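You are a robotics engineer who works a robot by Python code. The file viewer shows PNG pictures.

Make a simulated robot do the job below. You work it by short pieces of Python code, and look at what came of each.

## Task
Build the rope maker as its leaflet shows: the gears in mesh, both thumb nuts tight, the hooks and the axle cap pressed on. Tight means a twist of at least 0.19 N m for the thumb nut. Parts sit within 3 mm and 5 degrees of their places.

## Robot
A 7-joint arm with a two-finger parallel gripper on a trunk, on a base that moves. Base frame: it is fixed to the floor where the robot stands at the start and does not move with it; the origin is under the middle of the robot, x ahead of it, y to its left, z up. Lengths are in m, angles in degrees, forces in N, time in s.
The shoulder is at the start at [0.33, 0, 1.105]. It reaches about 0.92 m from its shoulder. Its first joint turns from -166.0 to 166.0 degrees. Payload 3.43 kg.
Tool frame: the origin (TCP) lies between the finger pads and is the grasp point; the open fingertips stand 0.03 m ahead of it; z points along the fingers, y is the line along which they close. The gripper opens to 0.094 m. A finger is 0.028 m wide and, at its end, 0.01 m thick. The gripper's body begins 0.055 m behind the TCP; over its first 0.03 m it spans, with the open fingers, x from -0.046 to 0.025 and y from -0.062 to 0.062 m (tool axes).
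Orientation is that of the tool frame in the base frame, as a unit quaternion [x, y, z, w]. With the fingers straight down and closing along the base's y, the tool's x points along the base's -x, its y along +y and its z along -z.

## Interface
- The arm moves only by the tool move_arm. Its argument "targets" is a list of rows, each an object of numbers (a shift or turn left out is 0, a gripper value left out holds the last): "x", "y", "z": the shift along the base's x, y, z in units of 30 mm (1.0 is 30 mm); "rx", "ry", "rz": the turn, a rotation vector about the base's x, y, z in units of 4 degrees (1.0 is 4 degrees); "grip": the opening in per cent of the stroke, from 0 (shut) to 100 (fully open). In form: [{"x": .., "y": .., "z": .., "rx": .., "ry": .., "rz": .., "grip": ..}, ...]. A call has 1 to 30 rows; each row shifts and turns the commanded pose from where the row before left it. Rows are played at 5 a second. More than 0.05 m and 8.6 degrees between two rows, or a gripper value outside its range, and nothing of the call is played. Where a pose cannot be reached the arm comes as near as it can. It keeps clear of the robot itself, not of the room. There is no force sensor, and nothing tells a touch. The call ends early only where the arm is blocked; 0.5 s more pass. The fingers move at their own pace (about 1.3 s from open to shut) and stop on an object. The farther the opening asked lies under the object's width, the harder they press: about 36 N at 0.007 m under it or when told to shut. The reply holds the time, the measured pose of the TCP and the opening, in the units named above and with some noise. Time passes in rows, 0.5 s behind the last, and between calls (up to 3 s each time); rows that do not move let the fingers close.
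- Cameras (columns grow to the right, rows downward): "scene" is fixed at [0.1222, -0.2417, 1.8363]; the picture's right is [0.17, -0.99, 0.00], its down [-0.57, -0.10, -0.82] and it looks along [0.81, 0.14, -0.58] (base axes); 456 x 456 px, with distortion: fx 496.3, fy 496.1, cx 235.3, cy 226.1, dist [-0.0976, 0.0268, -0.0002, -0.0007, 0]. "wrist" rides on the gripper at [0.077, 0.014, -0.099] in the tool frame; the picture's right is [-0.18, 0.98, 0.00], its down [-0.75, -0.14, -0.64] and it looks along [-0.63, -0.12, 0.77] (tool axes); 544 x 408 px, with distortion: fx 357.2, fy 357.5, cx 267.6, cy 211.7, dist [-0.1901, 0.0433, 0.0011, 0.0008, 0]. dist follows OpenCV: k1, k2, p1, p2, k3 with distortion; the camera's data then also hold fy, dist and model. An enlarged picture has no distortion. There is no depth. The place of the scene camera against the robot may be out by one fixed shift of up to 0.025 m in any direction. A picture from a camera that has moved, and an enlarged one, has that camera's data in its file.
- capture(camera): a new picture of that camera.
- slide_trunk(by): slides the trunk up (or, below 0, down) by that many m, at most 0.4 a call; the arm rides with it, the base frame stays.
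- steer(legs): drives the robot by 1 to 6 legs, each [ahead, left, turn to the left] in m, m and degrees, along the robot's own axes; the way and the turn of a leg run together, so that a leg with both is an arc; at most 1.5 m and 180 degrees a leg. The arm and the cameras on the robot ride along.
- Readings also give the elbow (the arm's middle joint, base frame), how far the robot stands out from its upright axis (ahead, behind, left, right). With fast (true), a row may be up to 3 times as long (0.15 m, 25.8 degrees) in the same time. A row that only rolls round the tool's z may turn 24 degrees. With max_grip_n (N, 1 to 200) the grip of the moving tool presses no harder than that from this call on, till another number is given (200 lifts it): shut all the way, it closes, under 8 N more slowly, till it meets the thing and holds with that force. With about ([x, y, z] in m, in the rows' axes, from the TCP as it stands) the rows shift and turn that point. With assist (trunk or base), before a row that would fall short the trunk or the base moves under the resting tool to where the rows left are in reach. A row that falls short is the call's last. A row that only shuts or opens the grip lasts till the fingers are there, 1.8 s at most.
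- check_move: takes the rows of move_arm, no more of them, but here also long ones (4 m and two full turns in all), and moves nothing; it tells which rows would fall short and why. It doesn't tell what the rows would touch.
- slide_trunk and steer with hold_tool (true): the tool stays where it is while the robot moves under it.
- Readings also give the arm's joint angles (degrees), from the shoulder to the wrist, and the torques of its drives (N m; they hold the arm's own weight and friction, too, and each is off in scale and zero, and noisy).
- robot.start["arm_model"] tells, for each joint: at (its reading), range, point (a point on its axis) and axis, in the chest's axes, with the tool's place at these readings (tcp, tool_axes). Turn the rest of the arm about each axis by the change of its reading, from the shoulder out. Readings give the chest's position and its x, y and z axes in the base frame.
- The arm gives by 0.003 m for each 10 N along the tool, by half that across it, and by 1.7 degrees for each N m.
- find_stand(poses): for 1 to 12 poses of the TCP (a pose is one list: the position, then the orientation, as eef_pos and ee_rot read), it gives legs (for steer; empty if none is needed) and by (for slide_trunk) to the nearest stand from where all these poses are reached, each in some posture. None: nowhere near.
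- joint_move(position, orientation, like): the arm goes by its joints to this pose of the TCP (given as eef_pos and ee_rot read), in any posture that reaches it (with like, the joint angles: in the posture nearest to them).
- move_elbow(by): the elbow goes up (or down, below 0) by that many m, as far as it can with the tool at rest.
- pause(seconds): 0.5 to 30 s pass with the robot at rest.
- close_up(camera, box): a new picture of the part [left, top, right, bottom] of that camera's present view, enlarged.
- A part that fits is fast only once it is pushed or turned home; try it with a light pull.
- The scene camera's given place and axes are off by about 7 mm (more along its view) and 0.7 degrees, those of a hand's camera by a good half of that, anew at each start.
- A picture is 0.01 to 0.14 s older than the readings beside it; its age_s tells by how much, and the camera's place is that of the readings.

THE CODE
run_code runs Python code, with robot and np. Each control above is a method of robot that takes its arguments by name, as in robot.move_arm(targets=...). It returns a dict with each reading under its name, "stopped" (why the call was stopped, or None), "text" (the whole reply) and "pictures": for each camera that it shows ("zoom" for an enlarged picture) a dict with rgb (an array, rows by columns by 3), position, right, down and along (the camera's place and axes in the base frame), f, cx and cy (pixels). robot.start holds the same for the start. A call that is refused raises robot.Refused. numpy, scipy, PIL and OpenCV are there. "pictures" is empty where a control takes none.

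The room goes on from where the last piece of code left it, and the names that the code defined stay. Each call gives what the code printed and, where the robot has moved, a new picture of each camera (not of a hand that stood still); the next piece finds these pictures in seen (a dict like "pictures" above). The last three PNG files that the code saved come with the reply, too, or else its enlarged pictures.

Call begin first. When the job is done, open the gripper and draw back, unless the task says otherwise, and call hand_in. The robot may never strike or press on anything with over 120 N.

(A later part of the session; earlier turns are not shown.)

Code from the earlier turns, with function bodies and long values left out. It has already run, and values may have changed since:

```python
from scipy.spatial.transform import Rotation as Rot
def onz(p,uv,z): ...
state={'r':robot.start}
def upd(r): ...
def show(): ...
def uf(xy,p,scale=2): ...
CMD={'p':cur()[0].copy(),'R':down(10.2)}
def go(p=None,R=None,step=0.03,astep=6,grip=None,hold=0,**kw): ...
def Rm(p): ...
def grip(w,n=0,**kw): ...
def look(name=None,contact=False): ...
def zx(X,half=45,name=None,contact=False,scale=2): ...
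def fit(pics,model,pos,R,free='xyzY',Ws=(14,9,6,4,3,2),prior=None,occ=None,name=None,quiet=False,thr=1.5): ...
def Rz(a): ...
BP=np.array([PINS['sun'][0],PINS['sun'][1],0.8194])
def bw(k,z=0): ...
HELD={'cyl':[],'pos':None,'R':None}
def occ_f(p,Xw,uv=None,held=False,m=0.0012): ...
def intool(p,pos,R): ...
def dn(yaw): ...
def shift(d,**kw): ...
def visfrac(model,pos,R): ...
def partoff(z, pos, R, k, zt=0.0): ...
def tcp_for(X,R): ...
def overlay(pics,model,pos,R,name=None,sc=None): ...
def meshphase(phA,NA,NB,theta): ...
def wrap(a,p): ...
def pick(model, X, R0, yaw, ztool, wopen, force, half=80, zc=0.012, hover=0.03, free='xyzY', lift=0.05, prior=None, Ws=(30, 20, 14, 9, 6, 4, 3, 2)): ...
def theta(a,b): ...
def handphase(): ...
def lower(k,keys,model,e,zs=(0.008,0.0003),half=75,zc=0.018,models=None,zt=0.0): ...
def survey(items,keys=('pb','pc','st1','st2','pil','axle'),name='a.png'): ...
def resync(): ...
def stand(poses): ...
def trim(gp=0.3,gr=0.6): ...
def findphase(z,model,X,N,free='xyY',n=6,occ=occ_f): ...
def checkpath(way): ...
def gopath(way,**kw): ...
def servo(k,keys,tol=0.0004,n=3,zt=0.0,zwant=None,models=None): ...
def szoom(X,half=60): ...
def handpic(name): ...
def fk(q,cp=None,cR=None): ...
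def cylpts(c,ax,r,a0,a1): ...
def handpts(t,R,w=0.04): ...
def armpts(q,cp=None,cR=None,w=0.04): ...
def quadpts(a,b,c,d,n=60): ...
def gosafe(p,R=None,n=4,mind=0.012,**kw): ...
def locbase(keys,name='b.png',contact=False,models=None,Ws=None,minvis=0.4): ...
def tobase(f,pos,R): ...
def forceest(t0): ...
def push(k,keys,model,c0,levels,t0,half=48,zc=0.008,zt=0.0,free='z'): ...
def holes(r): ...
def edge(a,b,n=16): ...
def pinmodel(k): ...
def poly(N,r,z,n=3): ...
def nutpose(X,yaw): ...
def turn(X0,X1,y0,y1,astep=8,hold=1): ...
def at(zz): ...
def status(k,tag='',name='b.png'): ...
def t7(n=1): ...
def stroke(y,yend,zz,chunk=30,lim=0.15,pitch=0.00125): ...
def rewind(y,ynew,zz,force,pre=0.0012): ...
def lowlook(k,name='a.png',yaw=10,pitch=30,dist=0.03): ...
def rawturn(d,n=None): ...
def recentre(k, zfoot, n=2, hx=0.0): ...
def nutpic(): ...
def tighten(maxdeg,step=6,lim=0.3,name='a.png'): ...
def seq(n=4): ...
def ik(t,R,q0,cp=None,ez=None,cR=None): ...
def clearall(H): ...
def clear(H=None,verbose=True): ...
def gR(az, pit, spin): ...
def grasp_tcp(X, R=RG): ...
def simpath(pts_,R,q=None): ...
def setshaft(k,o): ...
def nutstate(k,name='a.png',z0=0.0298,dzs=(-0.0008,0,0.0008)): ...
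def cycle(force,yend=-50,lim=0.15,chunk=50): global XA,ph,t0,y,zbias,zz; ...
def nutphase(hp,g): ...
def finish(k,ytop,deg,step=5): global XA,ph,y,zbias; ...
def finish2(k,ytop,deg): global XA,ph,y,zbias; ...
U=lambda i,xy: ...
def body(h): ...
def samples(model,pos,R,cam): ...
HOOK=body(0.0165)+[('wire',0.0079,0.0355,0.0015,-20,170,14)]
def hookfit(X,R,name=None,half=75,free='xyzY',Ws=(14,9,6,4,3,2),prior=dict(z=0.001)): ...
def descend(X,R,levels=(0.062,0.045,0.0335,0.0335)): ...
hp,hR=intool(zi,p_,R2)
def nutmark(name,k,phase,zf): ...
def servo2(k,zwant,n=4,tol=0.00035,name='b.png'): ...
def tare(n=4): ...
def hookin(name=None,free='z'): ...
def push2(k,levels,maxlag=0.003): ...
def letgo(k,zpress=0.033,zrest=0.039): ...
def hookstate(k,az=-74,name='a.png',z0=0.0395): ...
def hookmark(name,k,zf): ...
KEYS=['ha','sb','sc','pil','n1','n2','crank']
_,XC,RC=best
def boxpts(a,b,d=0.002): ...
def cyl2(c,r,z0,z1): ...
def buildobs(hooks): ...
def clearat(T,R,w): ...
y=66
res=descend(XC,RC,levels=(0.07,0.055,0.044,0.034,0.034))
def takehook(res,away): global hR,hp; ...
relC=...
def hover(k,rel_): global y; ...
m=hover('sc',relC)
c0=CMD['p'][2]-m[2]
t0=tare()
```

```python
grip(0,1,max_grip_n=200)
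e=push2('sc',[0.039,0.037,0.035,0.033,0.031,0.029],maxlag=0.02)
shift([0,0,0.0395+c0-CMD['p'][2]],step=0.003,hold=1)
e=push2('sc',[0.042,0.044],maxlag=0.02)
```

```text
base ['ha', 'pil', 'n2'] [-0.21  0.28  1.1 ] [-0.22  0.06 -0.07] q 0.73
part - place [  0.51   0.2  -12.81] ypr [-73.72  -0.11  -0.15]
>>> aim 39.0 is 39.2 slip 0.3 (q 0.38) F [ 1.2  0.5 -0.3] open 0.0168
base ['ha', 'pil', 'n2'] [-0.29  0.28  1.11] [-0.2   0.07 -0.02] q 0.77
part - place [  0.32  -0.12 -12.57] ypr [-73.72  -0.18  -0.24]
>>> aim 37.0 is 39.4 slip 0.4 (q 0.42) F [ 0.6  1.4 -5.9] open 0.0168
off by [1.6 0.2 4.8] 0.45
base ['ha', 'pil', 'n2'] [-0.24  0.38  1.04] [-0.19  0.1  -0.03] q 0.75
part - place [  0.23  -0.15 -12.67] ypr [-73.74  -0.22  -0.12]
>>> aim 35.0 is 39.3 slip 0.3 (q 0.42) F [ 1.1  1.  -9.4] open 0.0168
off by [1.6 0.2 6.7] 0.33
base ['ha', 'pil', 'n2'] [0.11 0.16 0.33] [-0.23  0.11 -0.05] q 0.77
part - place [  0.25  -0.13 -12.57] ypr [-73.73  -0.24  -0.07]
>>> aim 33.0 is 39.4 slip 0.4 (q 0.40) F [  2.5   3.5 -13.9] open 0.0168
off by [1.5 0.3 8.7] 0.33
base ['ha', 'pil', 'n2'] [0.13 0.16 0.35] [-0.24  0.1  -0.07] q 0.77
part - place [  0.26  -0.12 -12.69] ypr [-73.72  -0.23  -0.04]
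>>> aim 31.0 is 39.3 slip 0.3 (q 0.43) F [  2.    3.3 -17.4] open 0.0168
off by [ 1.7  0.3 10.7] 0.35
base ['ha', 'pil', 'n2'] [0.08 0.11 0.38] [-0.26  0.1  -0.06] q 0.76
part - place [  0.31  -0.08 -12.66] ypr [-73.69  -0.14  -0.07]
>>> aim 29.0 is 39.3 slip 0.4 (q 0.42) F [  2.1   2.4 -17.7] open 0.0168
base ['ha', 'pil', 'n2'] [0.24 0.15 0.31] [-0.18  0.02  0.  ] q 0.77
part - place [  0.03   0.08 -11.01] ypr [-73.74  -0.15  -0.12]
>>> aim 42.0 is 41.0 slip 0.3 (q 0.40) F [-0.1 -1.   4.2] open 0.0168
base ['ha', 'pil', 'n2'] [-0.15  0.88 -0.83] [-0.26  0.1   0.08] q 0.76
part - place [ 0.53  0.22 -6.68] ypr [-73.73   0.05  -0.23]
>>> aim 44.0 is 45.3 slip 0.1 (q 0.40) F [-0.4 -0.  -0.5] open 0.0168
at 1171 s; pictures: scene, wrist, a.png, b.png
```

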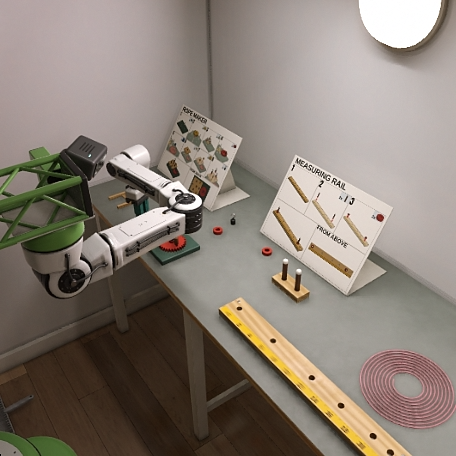

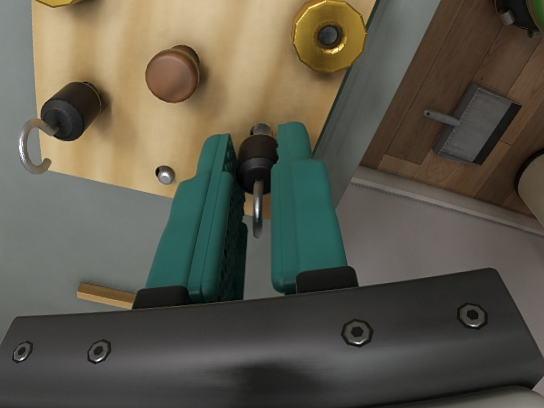

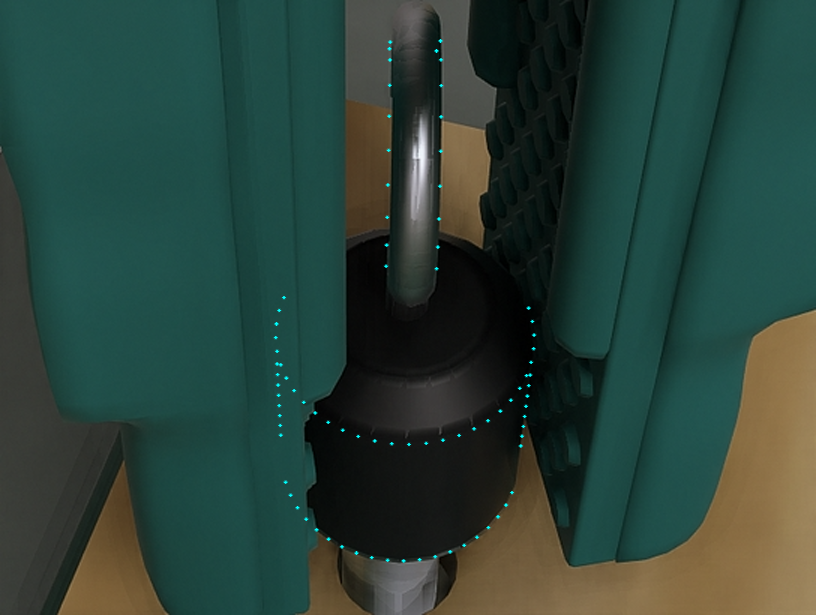

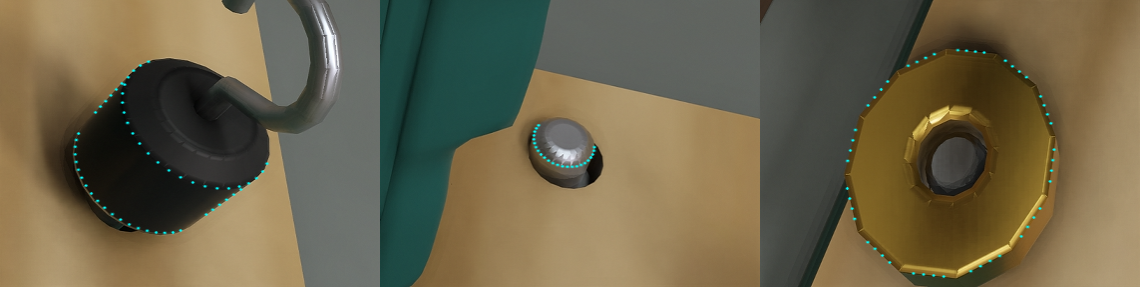

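```python
e=push2('sc',[0.042,0.040,0.0385],maxlag=0.02)
print('--- pull after a mere touch'); e=push2('sc',[0.042,0.044],maxlag=0.02)
```

```text
base ['ha', 'pil', 'n2'] [0.11 0.88 1.87] [-0.19  0.05 -0.  ] q 0.78
part - place [-0.12  0.69 -8.85] ypr [-73.72  -0.07  -0.13]
>>> aim 42.0 is 43.2 slip 0.4 (q 0.36) F [ 0.6  1.5 -1.7] open 0.0168
base ['ha', 'pil', 'n2'] [-0.58 -0.37 -0.01] [-0.23  0.12  0.03] q 0.77
part - place [  0.23   0.64 -11.51] ypr [-73.72  -0.06  -0.28]
>>> aim 40.0 is 40.5 slip 0.3 (q 0.37) F [ 0.5  1.6 -0.8] open 0.0168
base ['ha', 'pil', 'n2'] [-0.82 -0.2  -0.9 ] [-0.21  0.09 -0.05] q 0.74
part - place [  0.46   0.57 -12.77] ypr [-73.72  -0.12  -0.2 ]
>>> aim 38.5 is 39.2 slip 0.4 (q 0.43) F [ 0.1  0.2 -0.2] open 0.0168
--- pull after a mere touch
base ['ha', 'pil', 'n2'] [-0.07 -0.75  0.25] [-0.18  0.09 -0.  ] q 0.77
part - place [-0.27  0.61 -9.4 ] ypr [-73.72  -0.07  -0.21]
>>> aim 42.0 is 42.6 slip 0.3 (q 0.35) F [-0.1  1.2  0.2] open 0.0168
base ['ha', 'pil', 'n2'] [ 0.37 -0.52 -0.85] [-0.22  0.12 -0.01] q 0.80
part - place [-0.07  0.65 -7.68] ypr [-73.71  -0.1   -0.27]
>>> aim 44.0 is 44.3 slip 0.2 (q 0.37) F [-0.6 -0.4  0.6] open 0.0168
at 1175 s; pictures: scene, wrist, a.png, b.png
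```

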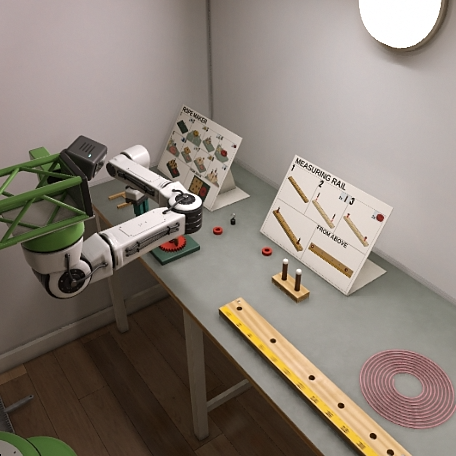

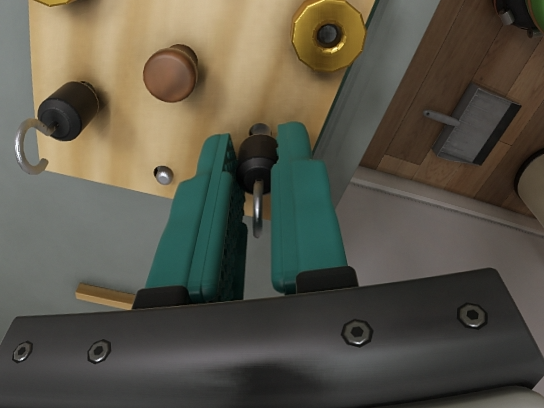

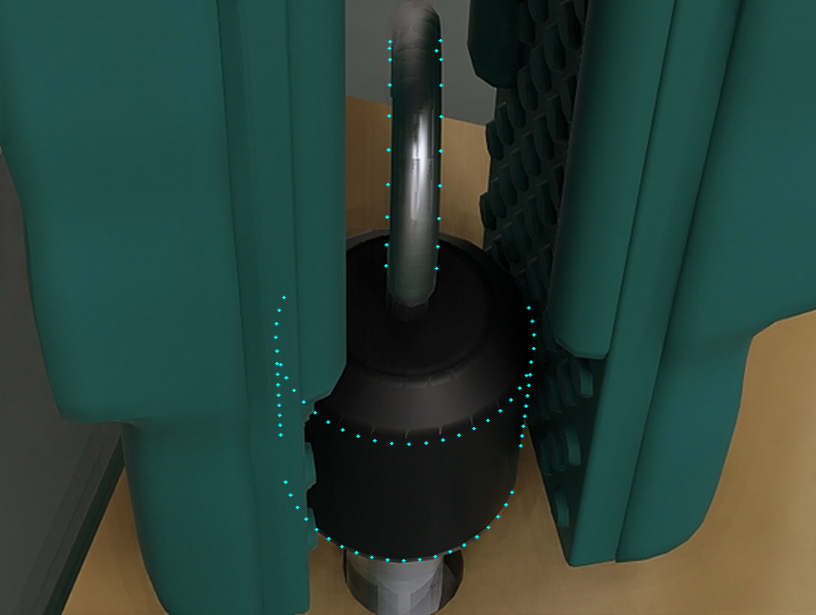

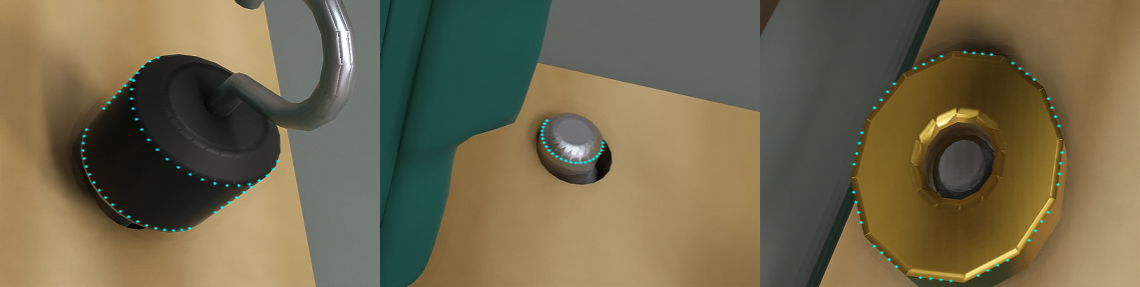

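```python
e=push2('sc',[0.039,0.035,0.031,0.029],maxlag=0.02)
shift([0,0,0.0385+c0-CMD['p'][2]],step=0.003,hold=1)
print('--- light pull'); e=push2('sc',[0.0418],maxlag=0.02)
F=np.mean([forceest(t0) for i in range(4) if upd(robot.pause(seconds=0.5)) or True],0); print('mean F',F.round(1))
```

```text
base ['ha', 'pil', 'n2'] [-0.65 -0.4   0.74] [ 0.02  0.06 -0.09] q 0.64
part - place [  0.72   1.44 -13.16] ypr [-74.05   0.03  -0.14]
>>> aim 39.0 is 38.8 slip 0.4 (q 0.41) F [ 0.3  0.7 -1.4] open 0.0168
off by [ 0.2 -1.   5.4] 0.44
base ['ha', 'pil', 'n2'] [ 0.51 -0.29  1.56] [-0.22  0.07  0.01] q 0.76
part - place [  0.23   0.16 -12.75] ypr [-73.72  -0.    -0.13]
>>> aim 35.0 is 39.2 slip 0.4 (q 0.40) F [ 0.4  1.  -9. ] open 0.0168
off by [ 0.2 -1.   9.4] 0.44
base ['ha', 'pil', 'n2'] [ 0.55 -0.32  1.57] [-0.23  0.07 -0.04] q 0.74
part - place [  0.24   0.18 -12.78] ypr [-73.71   0.    -0.06]
>>> aim 31.0 is 39.2 slip 0.4 (q 0.42) F [  2.8   3.7 -15. ] open 0.0168
off by [ 0.3 -0.9 11.3] 0.35
base ['ha', 'pil', 'n2'] [ 0.53 -0.29  1.64] [-0.22  0.08  0.01] q 0.77
part - place [  0.26   0.22 -12.83] ypr [-73.71   0.    -0.09]
>>> aim 29.0 is 39.2 slip 0.4 (q 0.43) F [  2.    2.6 -18.1] open 0.0168
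--- light pull
base ['ha', 'pil', 'n2'] [0.32 0.03 0.36] [-0.27  0.09  0.02] q 0.76
part - place [  0.03   0.07 -10.98] ypr [-73.72  -0.07  -0.28]
>>> aim 41.8 is 41.0 slip 0.4 (q 0.41) F [-0.   0.   4.3] open 0.0168
mean F [0.2 0.2 5.2]
at 1183 s; pictures: scene, wrist, a.png, b.png
```

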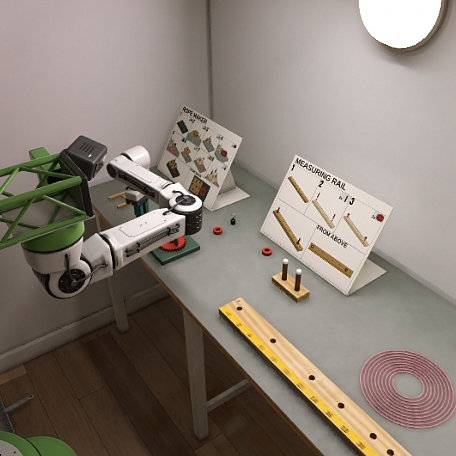

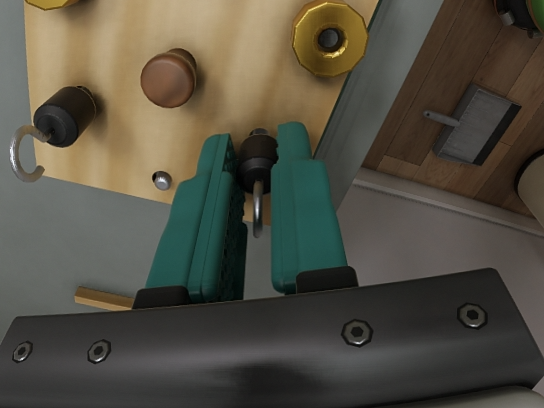

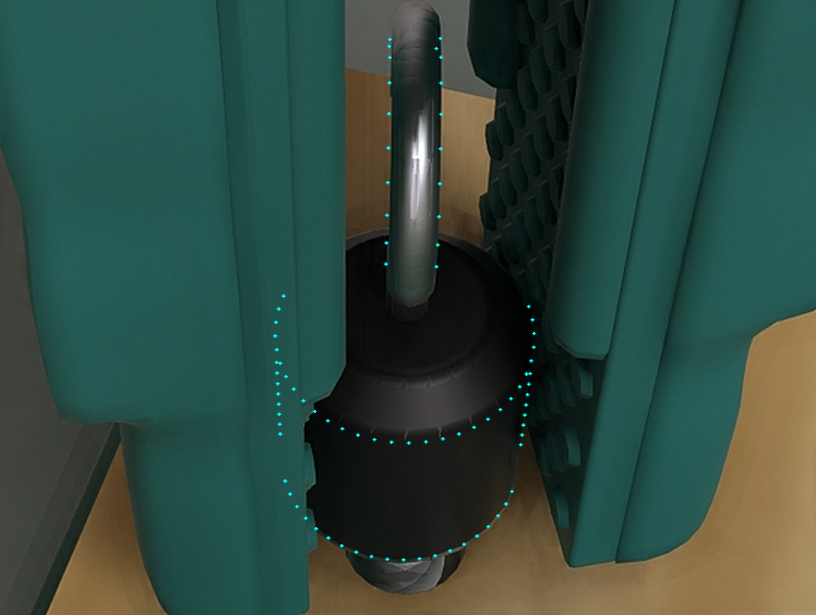

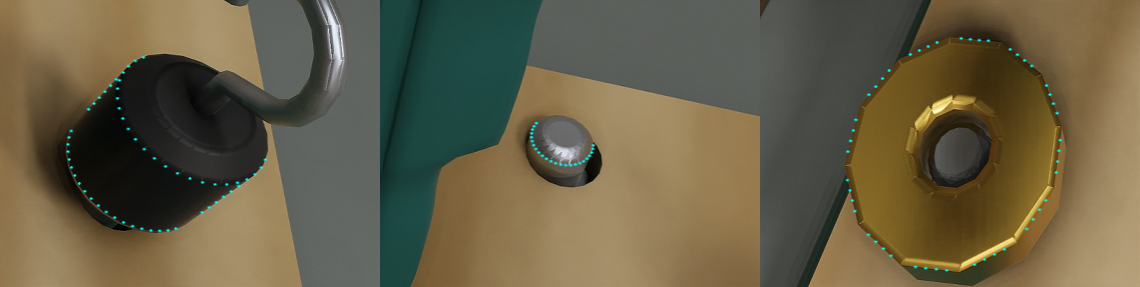

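```python
letgo('sc',zpress=0.030,zrest=0.038); hookstate('sc',name='b.png')
shift([0,0,0.03],step=0.008,hold=2); hookstate('sc')
shift([0,0,0.05],step=0.012,hold=1); hookmark('hc','sc',0.0392); KEYS=['ha','sb','hc','pil','n1','n2','crank']; buildobs(['sa','sc']); clear(); show()
```

```text
off by [ 2.1 -0.5 10.8] 0.55
F [  1.8   2.9 -15.4]
F [-0.4  2.  -2.8]
base ['ha', 'sc', 'n2'] [-1.26 -0.15 -0.55] [ 0.18  0.05 -0.09] q 0.54
hook sc foot 41.36 az -69.7 q 0.28
base ['ha', 'sc', 'pil', 'n2'] [-0.7  -0.19 -1.54] [-0.23  0.08 -0.01] q 0.63
hook sc foot 39.39 az -72.3 q 0.47
[(41, 'fingers', 'build'), (122, 'body', 'build'), (148, 'camera', 'build'), (177, 'flange', 'build')]
t 1189.2 tcp [0.7899 1.2748 0.972 ] ypr [117.75  -0.09  -0.07] open 0.0277 q [-4.6, 90.4, -81.0, 99.8, 92.0, -98.6, -13.0] elb [0.77  0.933 1.124] chest [0.407 0.867 1.116]
at 1189 s; pictures: scene, wrist, b.png, a.png
```

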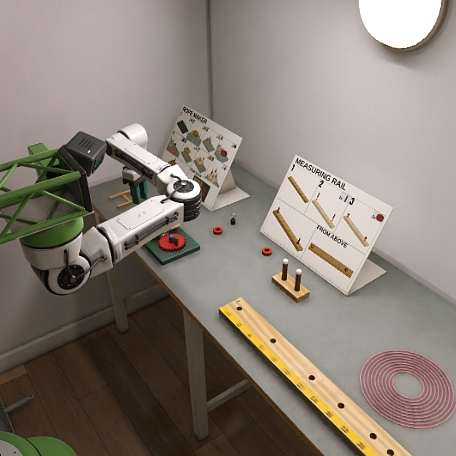

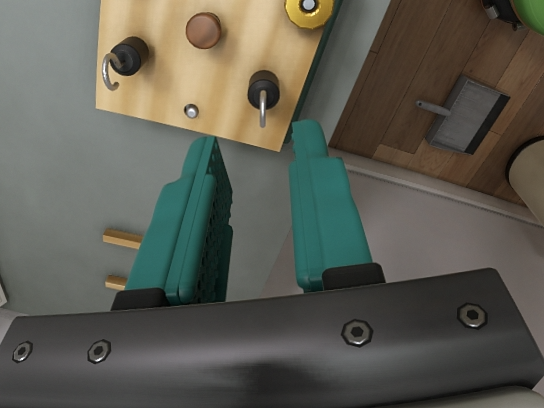

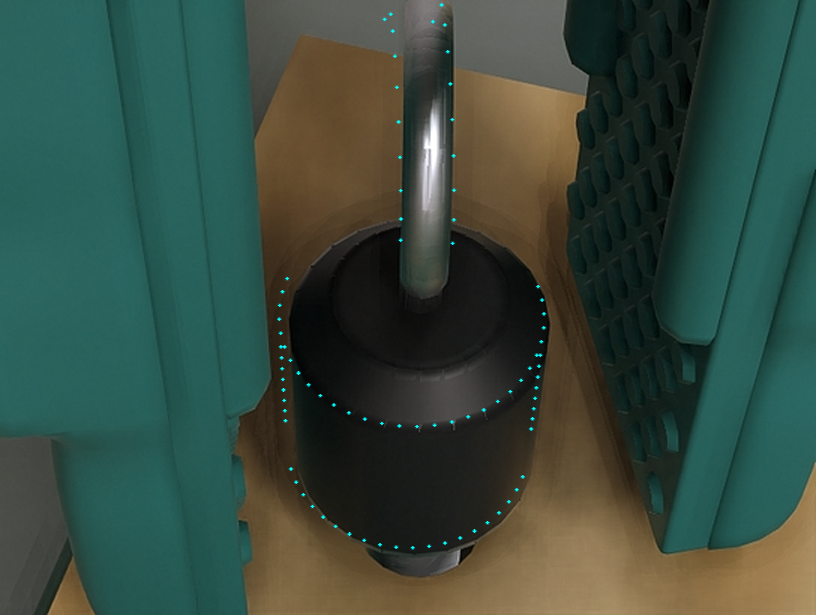

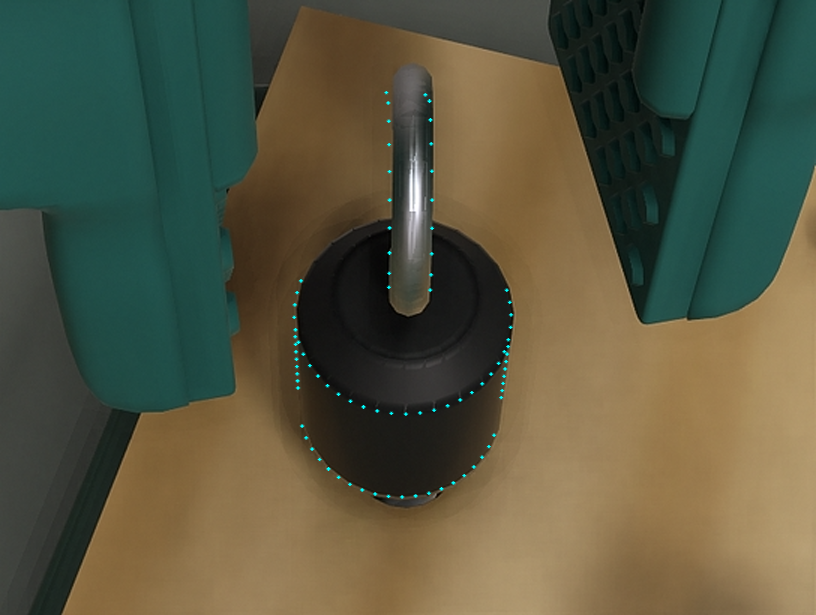

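```python
go([0.80,1.27,1.0]); gopath([([0.93,1.13,1.0],dn(30))])
upd(robot.steer(legs=[[0.09,0,0]])); resync(); show()
XB=np.array([1.082,1.149,0.7988])
gopath([([1.07,1.145,0.93],dn(20))]); shift([0,0,0],hold=2); clear()
p=look('b.png'); z=zx(XB+[0,0,0.02],70,name='a.png')
```

```text
4 every row is in reach
t 1194.6 tcp [1.0216 1.1307 1.001 ] ypr [30.07 -0.11  0.01] open 0.0277 q [12.1, 98.3, -82.7, 90.7, 98.3, -97.0, 49.8] elb [0.862 0.823 1.163] chest [0.497 0.865 1.103]
1 every row is in reach
[(94, 'fingers', 'rope'), (96, 'body', 'rope'), (115, 'fingers', 'measuring'), (120, 'body', 'measuring')]
at 1197 s; pictures: scene, wrist, b.png, a.png
```

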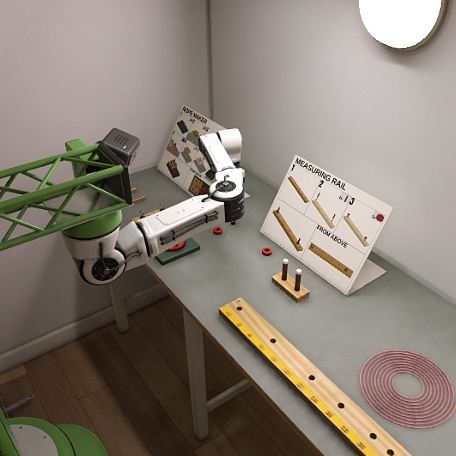

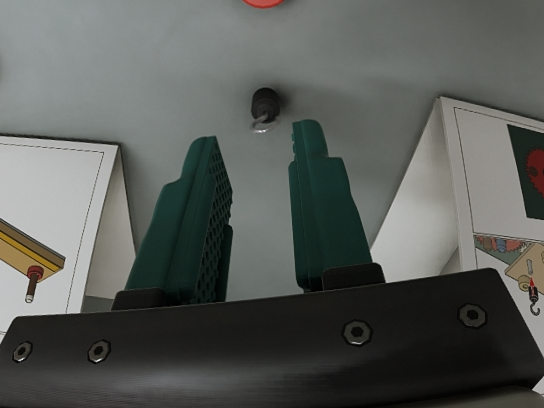

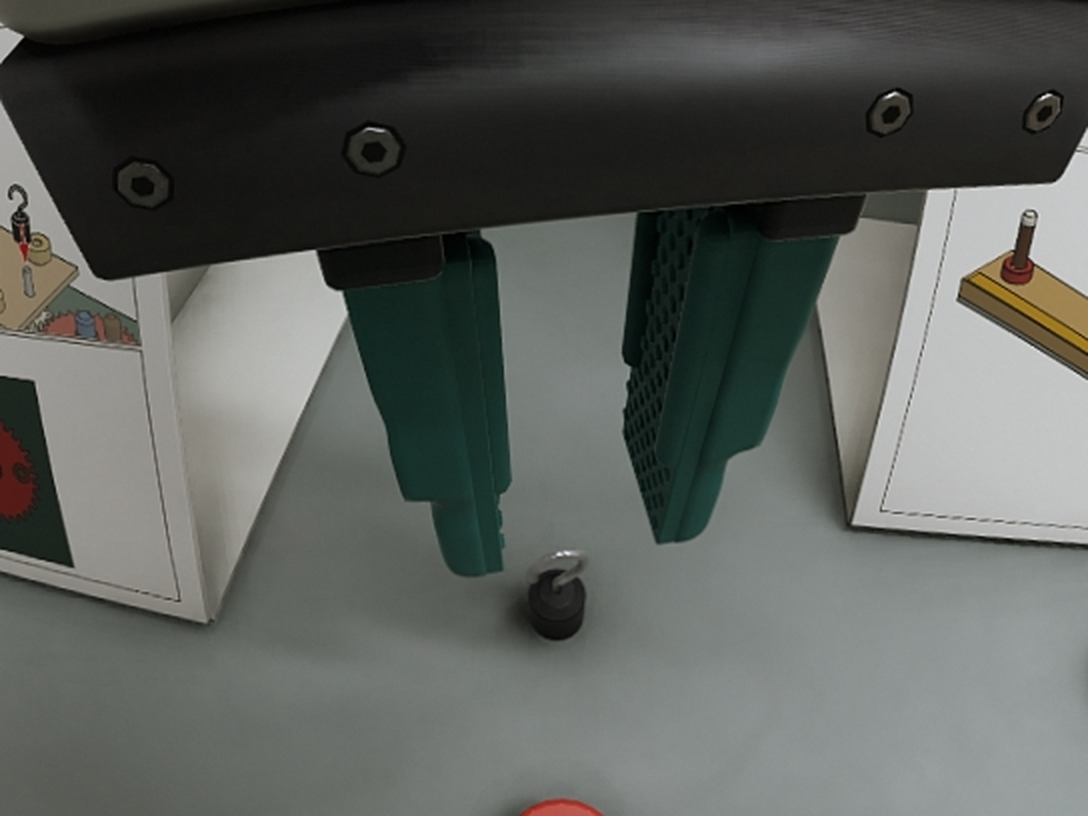

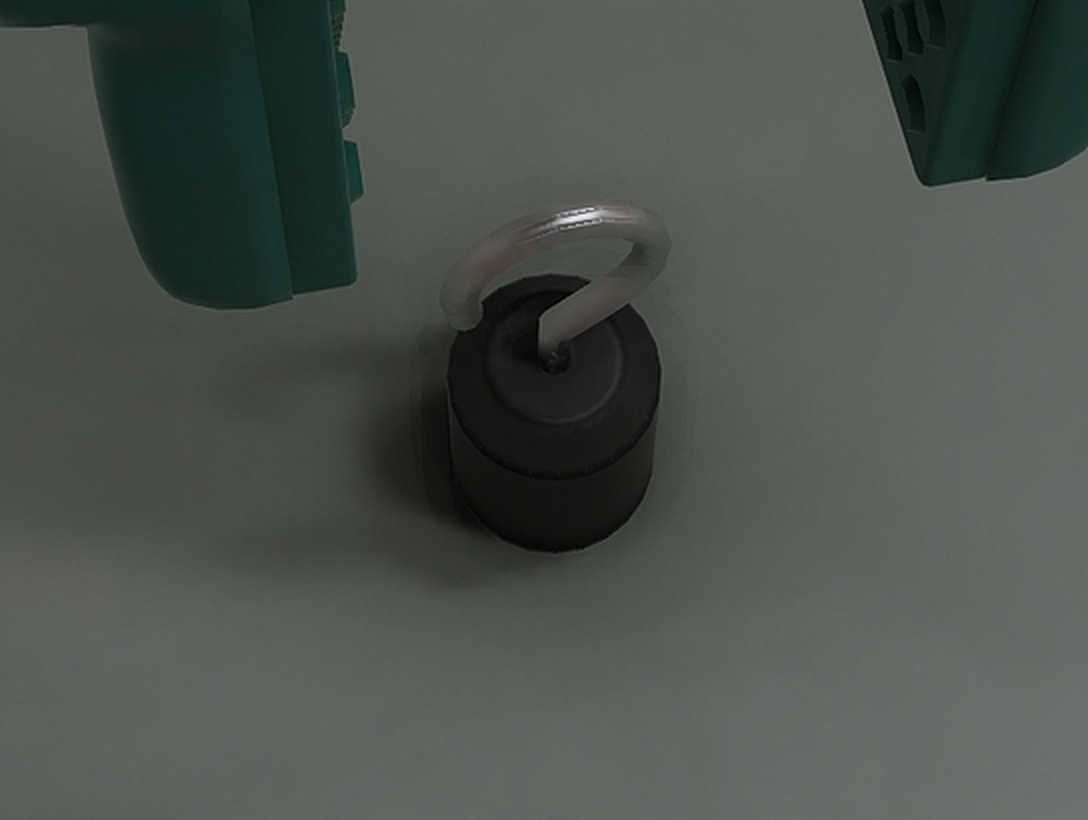

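```python
X0=onz(z,uf((556,360),z),0.7988+0.02); X0[2]=0.7988
best=None
for a in (-75,-60,-45):
    p_,R_=fit(z,HOOK,X0,Rz(a),free='xyY',Ws=(20,14,9,6,4,3,2),thr=1.0,quiet=True)
    if best is None or fit.q>best[0]: best=(fit.q,p_,R_)
_,XB,RBk=best; azB=RBk.as_euler('ZYX',degrees=True)[0]; print(best[0],XB,azB); overlay(z,HOOK,XB,RBk,'a.png')
for yw in (60,90,105,120): 
    print(yw,end=' '); clearat(XB+[0,0,0.0335],dn(yw),0.03); clearat(XB+[0,0,0.13],dn(yw),0.03)
checkpath([(XB+[0,0,0.13],dn(105)),(XB+[0,0,0.0335],dn(105))])
```

```text
0.8555555555555555 [1.0857 1.1501 0.7988] -29.754250508295236
60 [  3.  86. -95.  71.  87. -84.   8.] 0.0 [(61, 'body', 'rope'), (71, 'body', 'measuring'), (78, 'fingers', 'measuring'), (80, 'flange', 'rope')]
[  3.  93. -89.  72.  92. -92.   9.] 0.0 [(88, 'body', 'rope'), (96, 'fingers', 'rope'), (105, 'fingers', 'measuring'), (108, 'flange', 'rope')]
90 [  3.  86. -95.  71.  87. -84. -22.] 0.0 [(63, 'body', 'rope'), (81, 'flange', 'rope'), (82, 'body', 'measuring'), (83, 'wrist', 'rope')]
[  4.  92. -88.  72.  91. -92. -21.] 0.0 [(83, 'body', 'rope'), (99, 'fingers', 'rope'), (108, 'flange', 'rope'), (109, 'fingers', 'measuring')]
105 [  3.  86. -95.  71.  87. -84. -37.] 0.0 [(62, 'body', 'rope'), (65, 'camera', 'measuring'), (81, 'flange', 'rope'), (83, 'wrist', 'rope')]
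[  4.  92. -88.  72.  91. -92. -36.] 0.0 [(78, 'body', 'rope'), (90, 'fingers', 'rope'), (109, 'flange', 'rope'), (113, 'camera', 'measuring')]
120 [  3.  86. -95.  71.  88. -84. -52.] 0.0 [(44, 'camera', 'measuring'), (61, 'body', 'rope'), (81, 'flange', 'rope'), (83, 'fingers', 'rope')]
[  4.  92. -88.  72.  91. -92. -51.] 0.0 [(71, 'body', 'rope'), (84, 'fingers', 'rope'), (91, 'camera', 'measuring'), (109, 'flange', 'rope')]
5 every row is in reach
at 1197 s; pictures: scene, wrist, a.png
```

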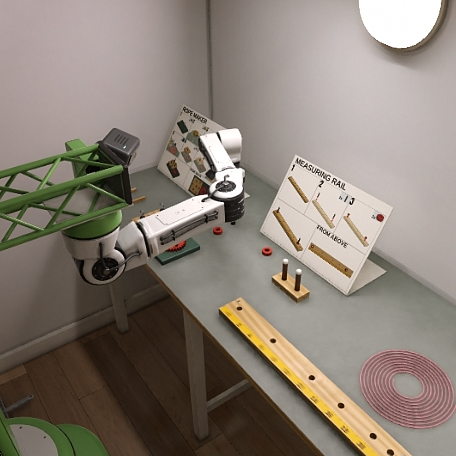

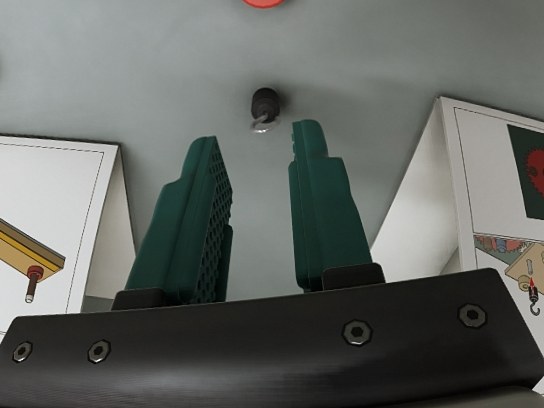

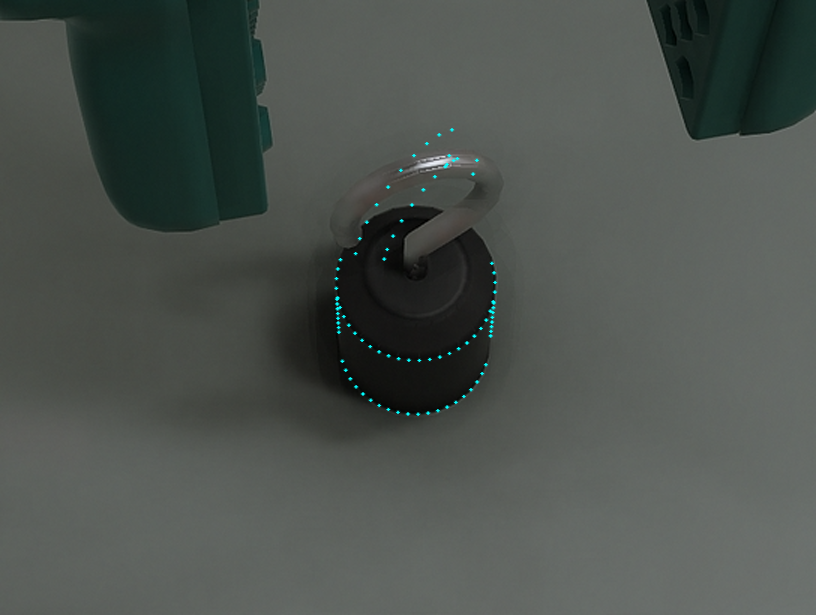

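```python
y=112
gosafe(XB+[0,0,0.13],dn(y),n=3,mind=0.03); go(XB+[0,0,0.09],dn(y),grip=32,step=0.012,hold=3); clear()
z=zx(XB+[0,0,0.02],70); best=None
for a in (-75,-68,-60,-52,-45):
    p_,R_=fit(z,HOOK,XB,Rz(a),free='xyY',Ws=(14,9,6,4,3,2),thr=1.0,quiet=True,occ=occ_f); print(a,round(fit.q,2),R_.as_euler('ZYX',degrees=True)[0].round(1))
    if best is None or fit.q>best[0]: best=(fit.q,p_,R_)
_,XB,RBk=best; overlay(z,HOOK,XB,RBk,'a.png'); print(XB)
```

```text
[(94, 'body', 'rope'), (100, 'fingers', 'rope'), (115, 'fingers', 'measuring'), (118, 'flange', 'rope')]
[(86, 'body', 'rope'), (104, 'fingers', 'rope'), (111, 'fingers', 'measuring'), (111, 'body', 'measuring')]
[(75, 'body', 'rope'), (89, 'fingers', 'rope'), (102, 'camera', 'measuring'), (110, 'flange', 'rope')]
[(70, 'body', 'rope'), (83, 'camera', 'measuring'), (88, 'fingers', 'rope'), (97, 'flange', 'rope')]
-75 0.86 -63.4
-68 0.86 -63.4
-60 0.86 -63.4
-52 0.8 -54.6
-45 0.71 -39.1
[1.0852 1.1495 0.7988]
at 1203 s; pictures: scene, wrist, a.png
```

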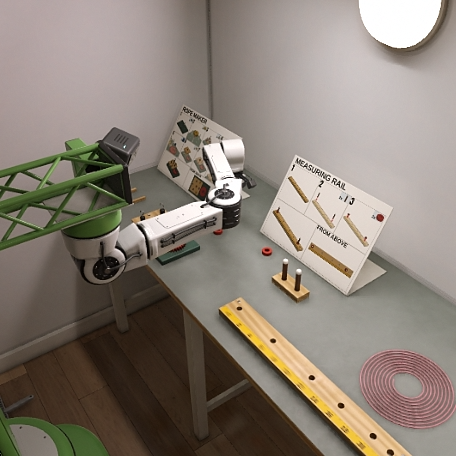

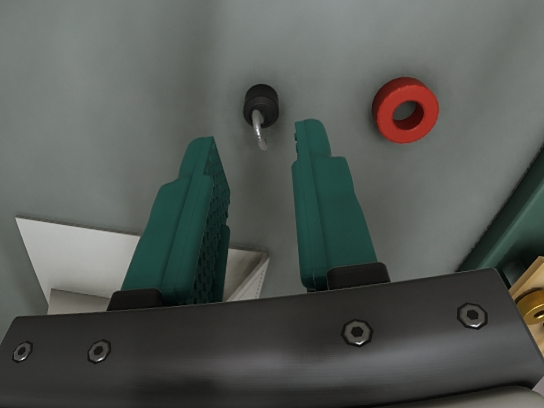

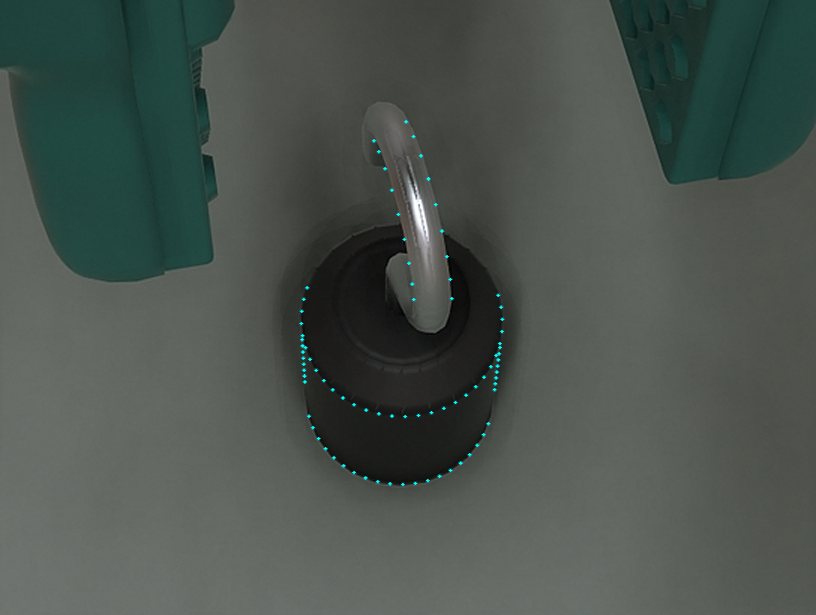

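```python
res=descend(XB,RBk,levels=(0.065,0.045,0.0335,0.0335)); clear()
if res is not None: relB=takehook(res,(-1,0))
```

```text
fit [1085.23 1149.18  799.63] ypr [-63.65   0.     0.  ] inl 76/84 rms 0.38
part - tcp [  0.24  -1.04 -89.71]
fit [1085.86 1149.39  799.15] ypr [-63.67   0.     0.  ] inl 78/88 rms 0.34
part - tcp [ -0.13  -0.16 -65.62]
fit [1085.63 1148.33  799.75] ypr [-63.91   0.     0.  ] inl 83/86 rms 0.43
part - tcp [ -0.48  -0.78 -43.95]
fit [1085.66 1148.23  800.34] ypr [-63.71   0.     0.  ] inl 86/88 rms 0.52
part - tcp [  0.71   0.17 -33.45]
fit [1085.95 1148.2   800.37] ypr [-63.86   0.     0.  ] inl 85/88 rms 0.52
part - tcp [  0.62   0.03 -33.52]
[(56, 'camera', 'measuring'), (66, 'body', 'rope'), (83, 'flange', 'rope'), (85, 'wrist', 'rope')]
opening 0.017
in hand [ 0.1   0.17 33.52] [-175.59   -0.22    0.3 ] 0.5227272727272727
at 1212 s; pictures: scene, wrist, a.png, b.png
```

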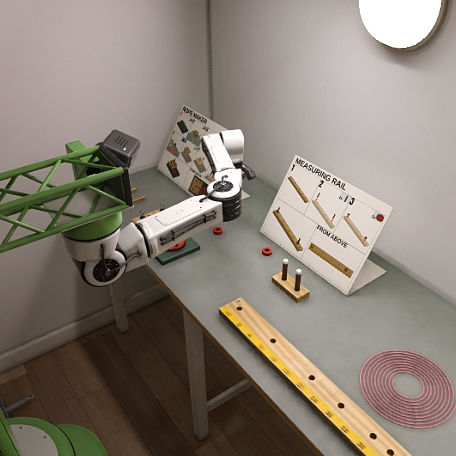

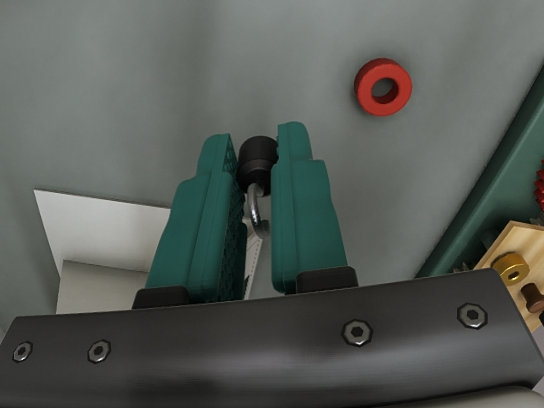

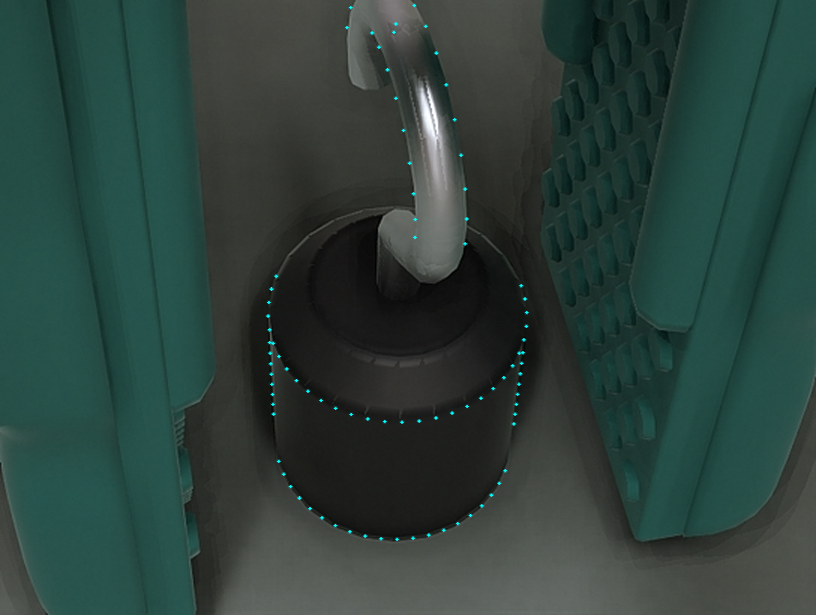

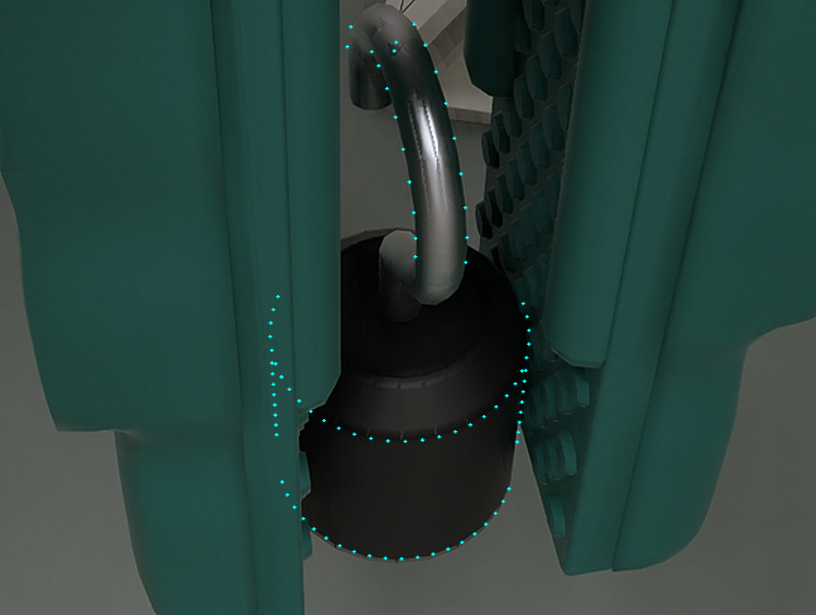

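```python
clearat(nutpose(bw('sb',0.036),101.6),dn(101.6),0.028)
m=hover('sb',relB); print(m)
```

```text
[  6.  90. -90. 120.  89. -90.  13.] 0.0 [(9, 'fingers', 'build'), (46, 'body', 'build'), (96, 'flange', 'build'), (98, 'camera', 'build')]
yaw 101.59263791026095
3 every row is in reach
[(41, 'fingers', 'build'), (94, 'body', 'build'), (146, 'camera', 'build'), (146, 'flange', 'build')]
base ['sb', 'n1', 'n2'] [ 0.73  0.61 -0.2 ] [-0.27  0.23  0.61] q 0.82
part - place [-0.84 -0.43 34.5 ] ypr [-73.51  -0.31  -0.41]
base ['sb', 'n1', 'n2'] [ 0.76  0.73 -0.44] [-0.23  0.11  0.6 ] q 0.76
part - place [-0.52 -0.11 20.86] ypr [-73.51  -0.26  -0.27]
base ['pil', 'n1', 'n2', 'crank'] [ 0.49  0.49 -0.92] [-0.18 -0.02  0.14] q 0.66
part - place [0.87 0.22 6.98] ypr [-73.52  -0.13   0.23]
base ['pil', 'n1', 'n2', 'crank'] [ 0.55  0.55 -0.69] [-0.27  0.    0.15] q 0.66
part - place [-0.4  -0.06  5.36] ypr [-73.51  -0.12   0.15]
base ['pil', 'n1', 'n2', 'crank'] [ 0.55  0.65 -0.47] [-0.25  0.01  0.08] q 0.66
part - place [-0.23  0.11  7.04] ypr [-73.5   -0.16   0.22]
[(21, 'fingers', 'build'), (67, 'body', 'build'), (118, 'flange', 'build'), (121, 'camera', 'build')]
[-0.0001  0.      0.059 ]
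at 1221 s; pictures: scene, wrist, a.png, c.png, b.png
```

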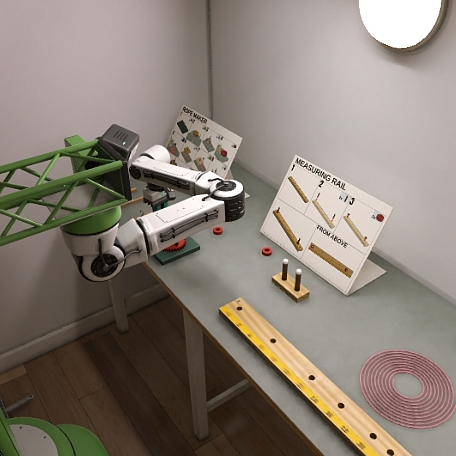

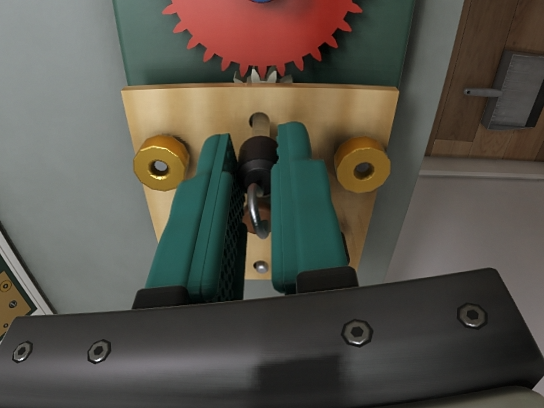

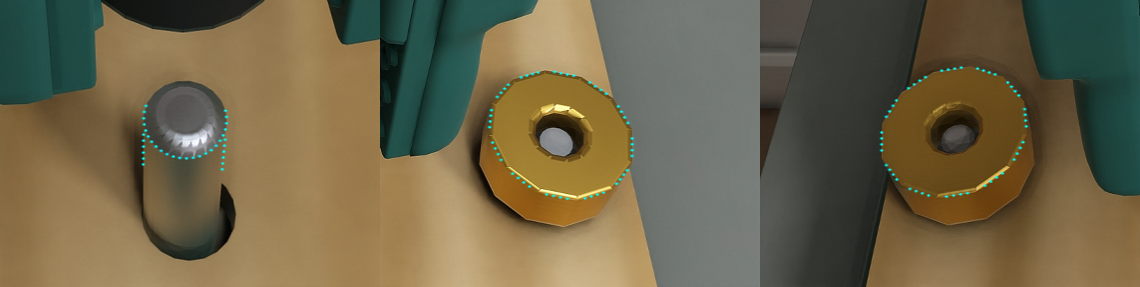

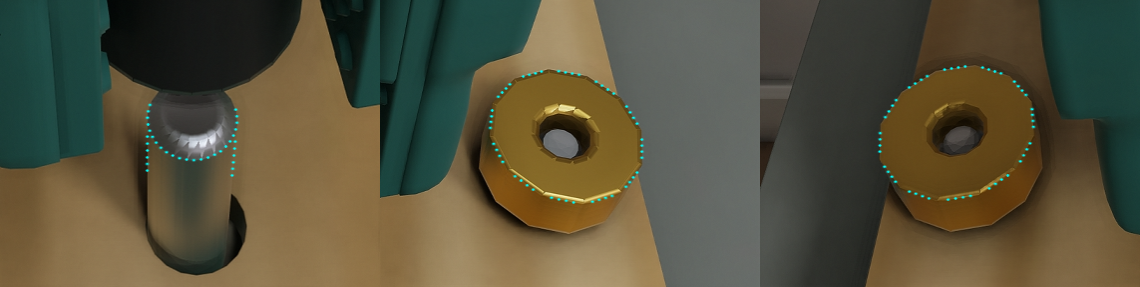

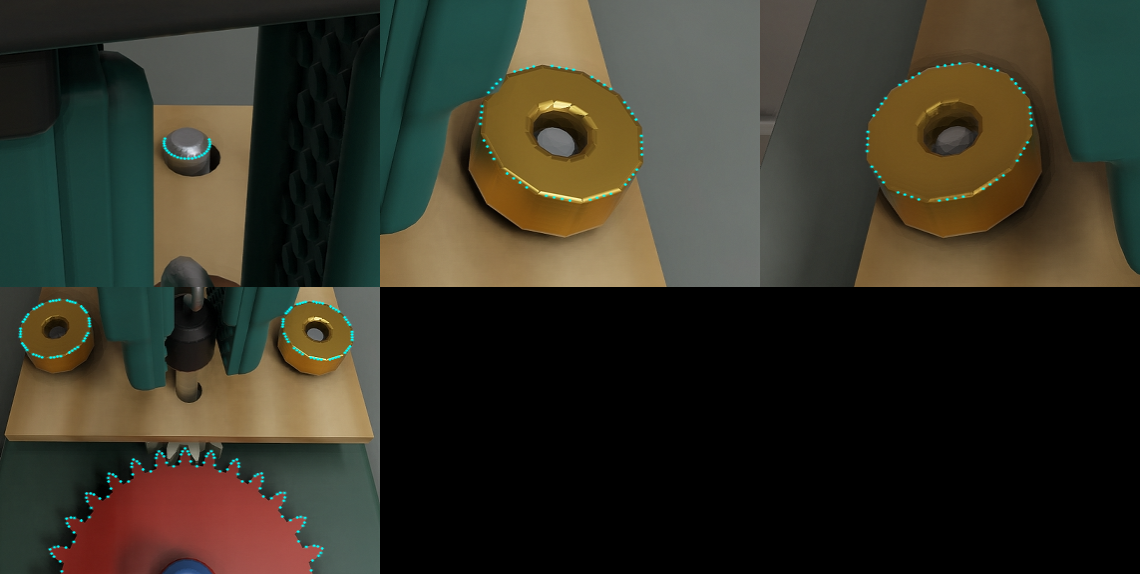

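```python
c0=CMD['p'][2]-m[2]; shift([0,0,0.056+c0-CMD['p'][2]],step=0.0015,hold=1); t0=tare()
e=push2('sb',[0.053,0.050,0.047,0.044,0.041]); clear()
```

```text
base ['pil', 'n1', 'n2', 'crank'] [0.04 0.16 1.43] [-0.2  -0.08 -0.08] q 0.57
part - place [-0.23 -0.61  1.26] ypr [-73.62   0.07   0.36]
>>> aim 53.0 is 53.3 slip -0.0 (q 0.47) F [ 1.   0.7 -1.4] open 0.017
base ['n1', 'n2', 'crank'] [-0.27  0.82 -0.18] [-0.22 -0.22 -0.12] q 0.58
part - place [ 0.22 -0.48 -1.75] ypr [-73.64   0.1    0.53]
>>> aim 50.0 is 50.2 slip -0.0 (q 0.45) F [ 0.   0.1 -0.1] open 0.017
base ['n1', 'n2', 'crank'] [-0.15  0.93 -0.26] [-0.2  -0.15 -0.14] q 0.55
part - place [-0.41 -0.61 -4.44] ypr [-73.64   0.04   0.5 ]
>>> aim 47.0 is 47.6 slip 0.0 (q 0.47) F [-0.4  0.1 -0.9] open 0.017
base ['n1', 'n2', 'crank'] [ 0.64  0.75 -0.45] [-0.18 -0.21 -0.16] q 0.56
part - place [ 0.07 -0.38 -7.6 ] ypr [-73.59   0.09   0.47]
>>> aim 44.0 is 44.4 slip 0.0 (q 0.50) F [ 0.6  0.9 -0.8] open 0.017
base ['n1', 'n2', 'crank'] [-0.21  0.35  0.82] [-0.21 -0.19 -0.07] q 0.55
part - place [  0.45  -0.32 -10.46] ypr [-73.59   0.1    0.39]
>>> aim 41.0 is 41.5 slip 0.0 (q 0.52) F [ 0.   1.2 -0.8] open 0.017
[(14, 'fingers', 'build'), (51, 'body', 'build'), (101, 'flange', 'build'), (103, 'camera', 'build')]
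at 1228 s; pictures: scene, wrist, a.png, b.png
```

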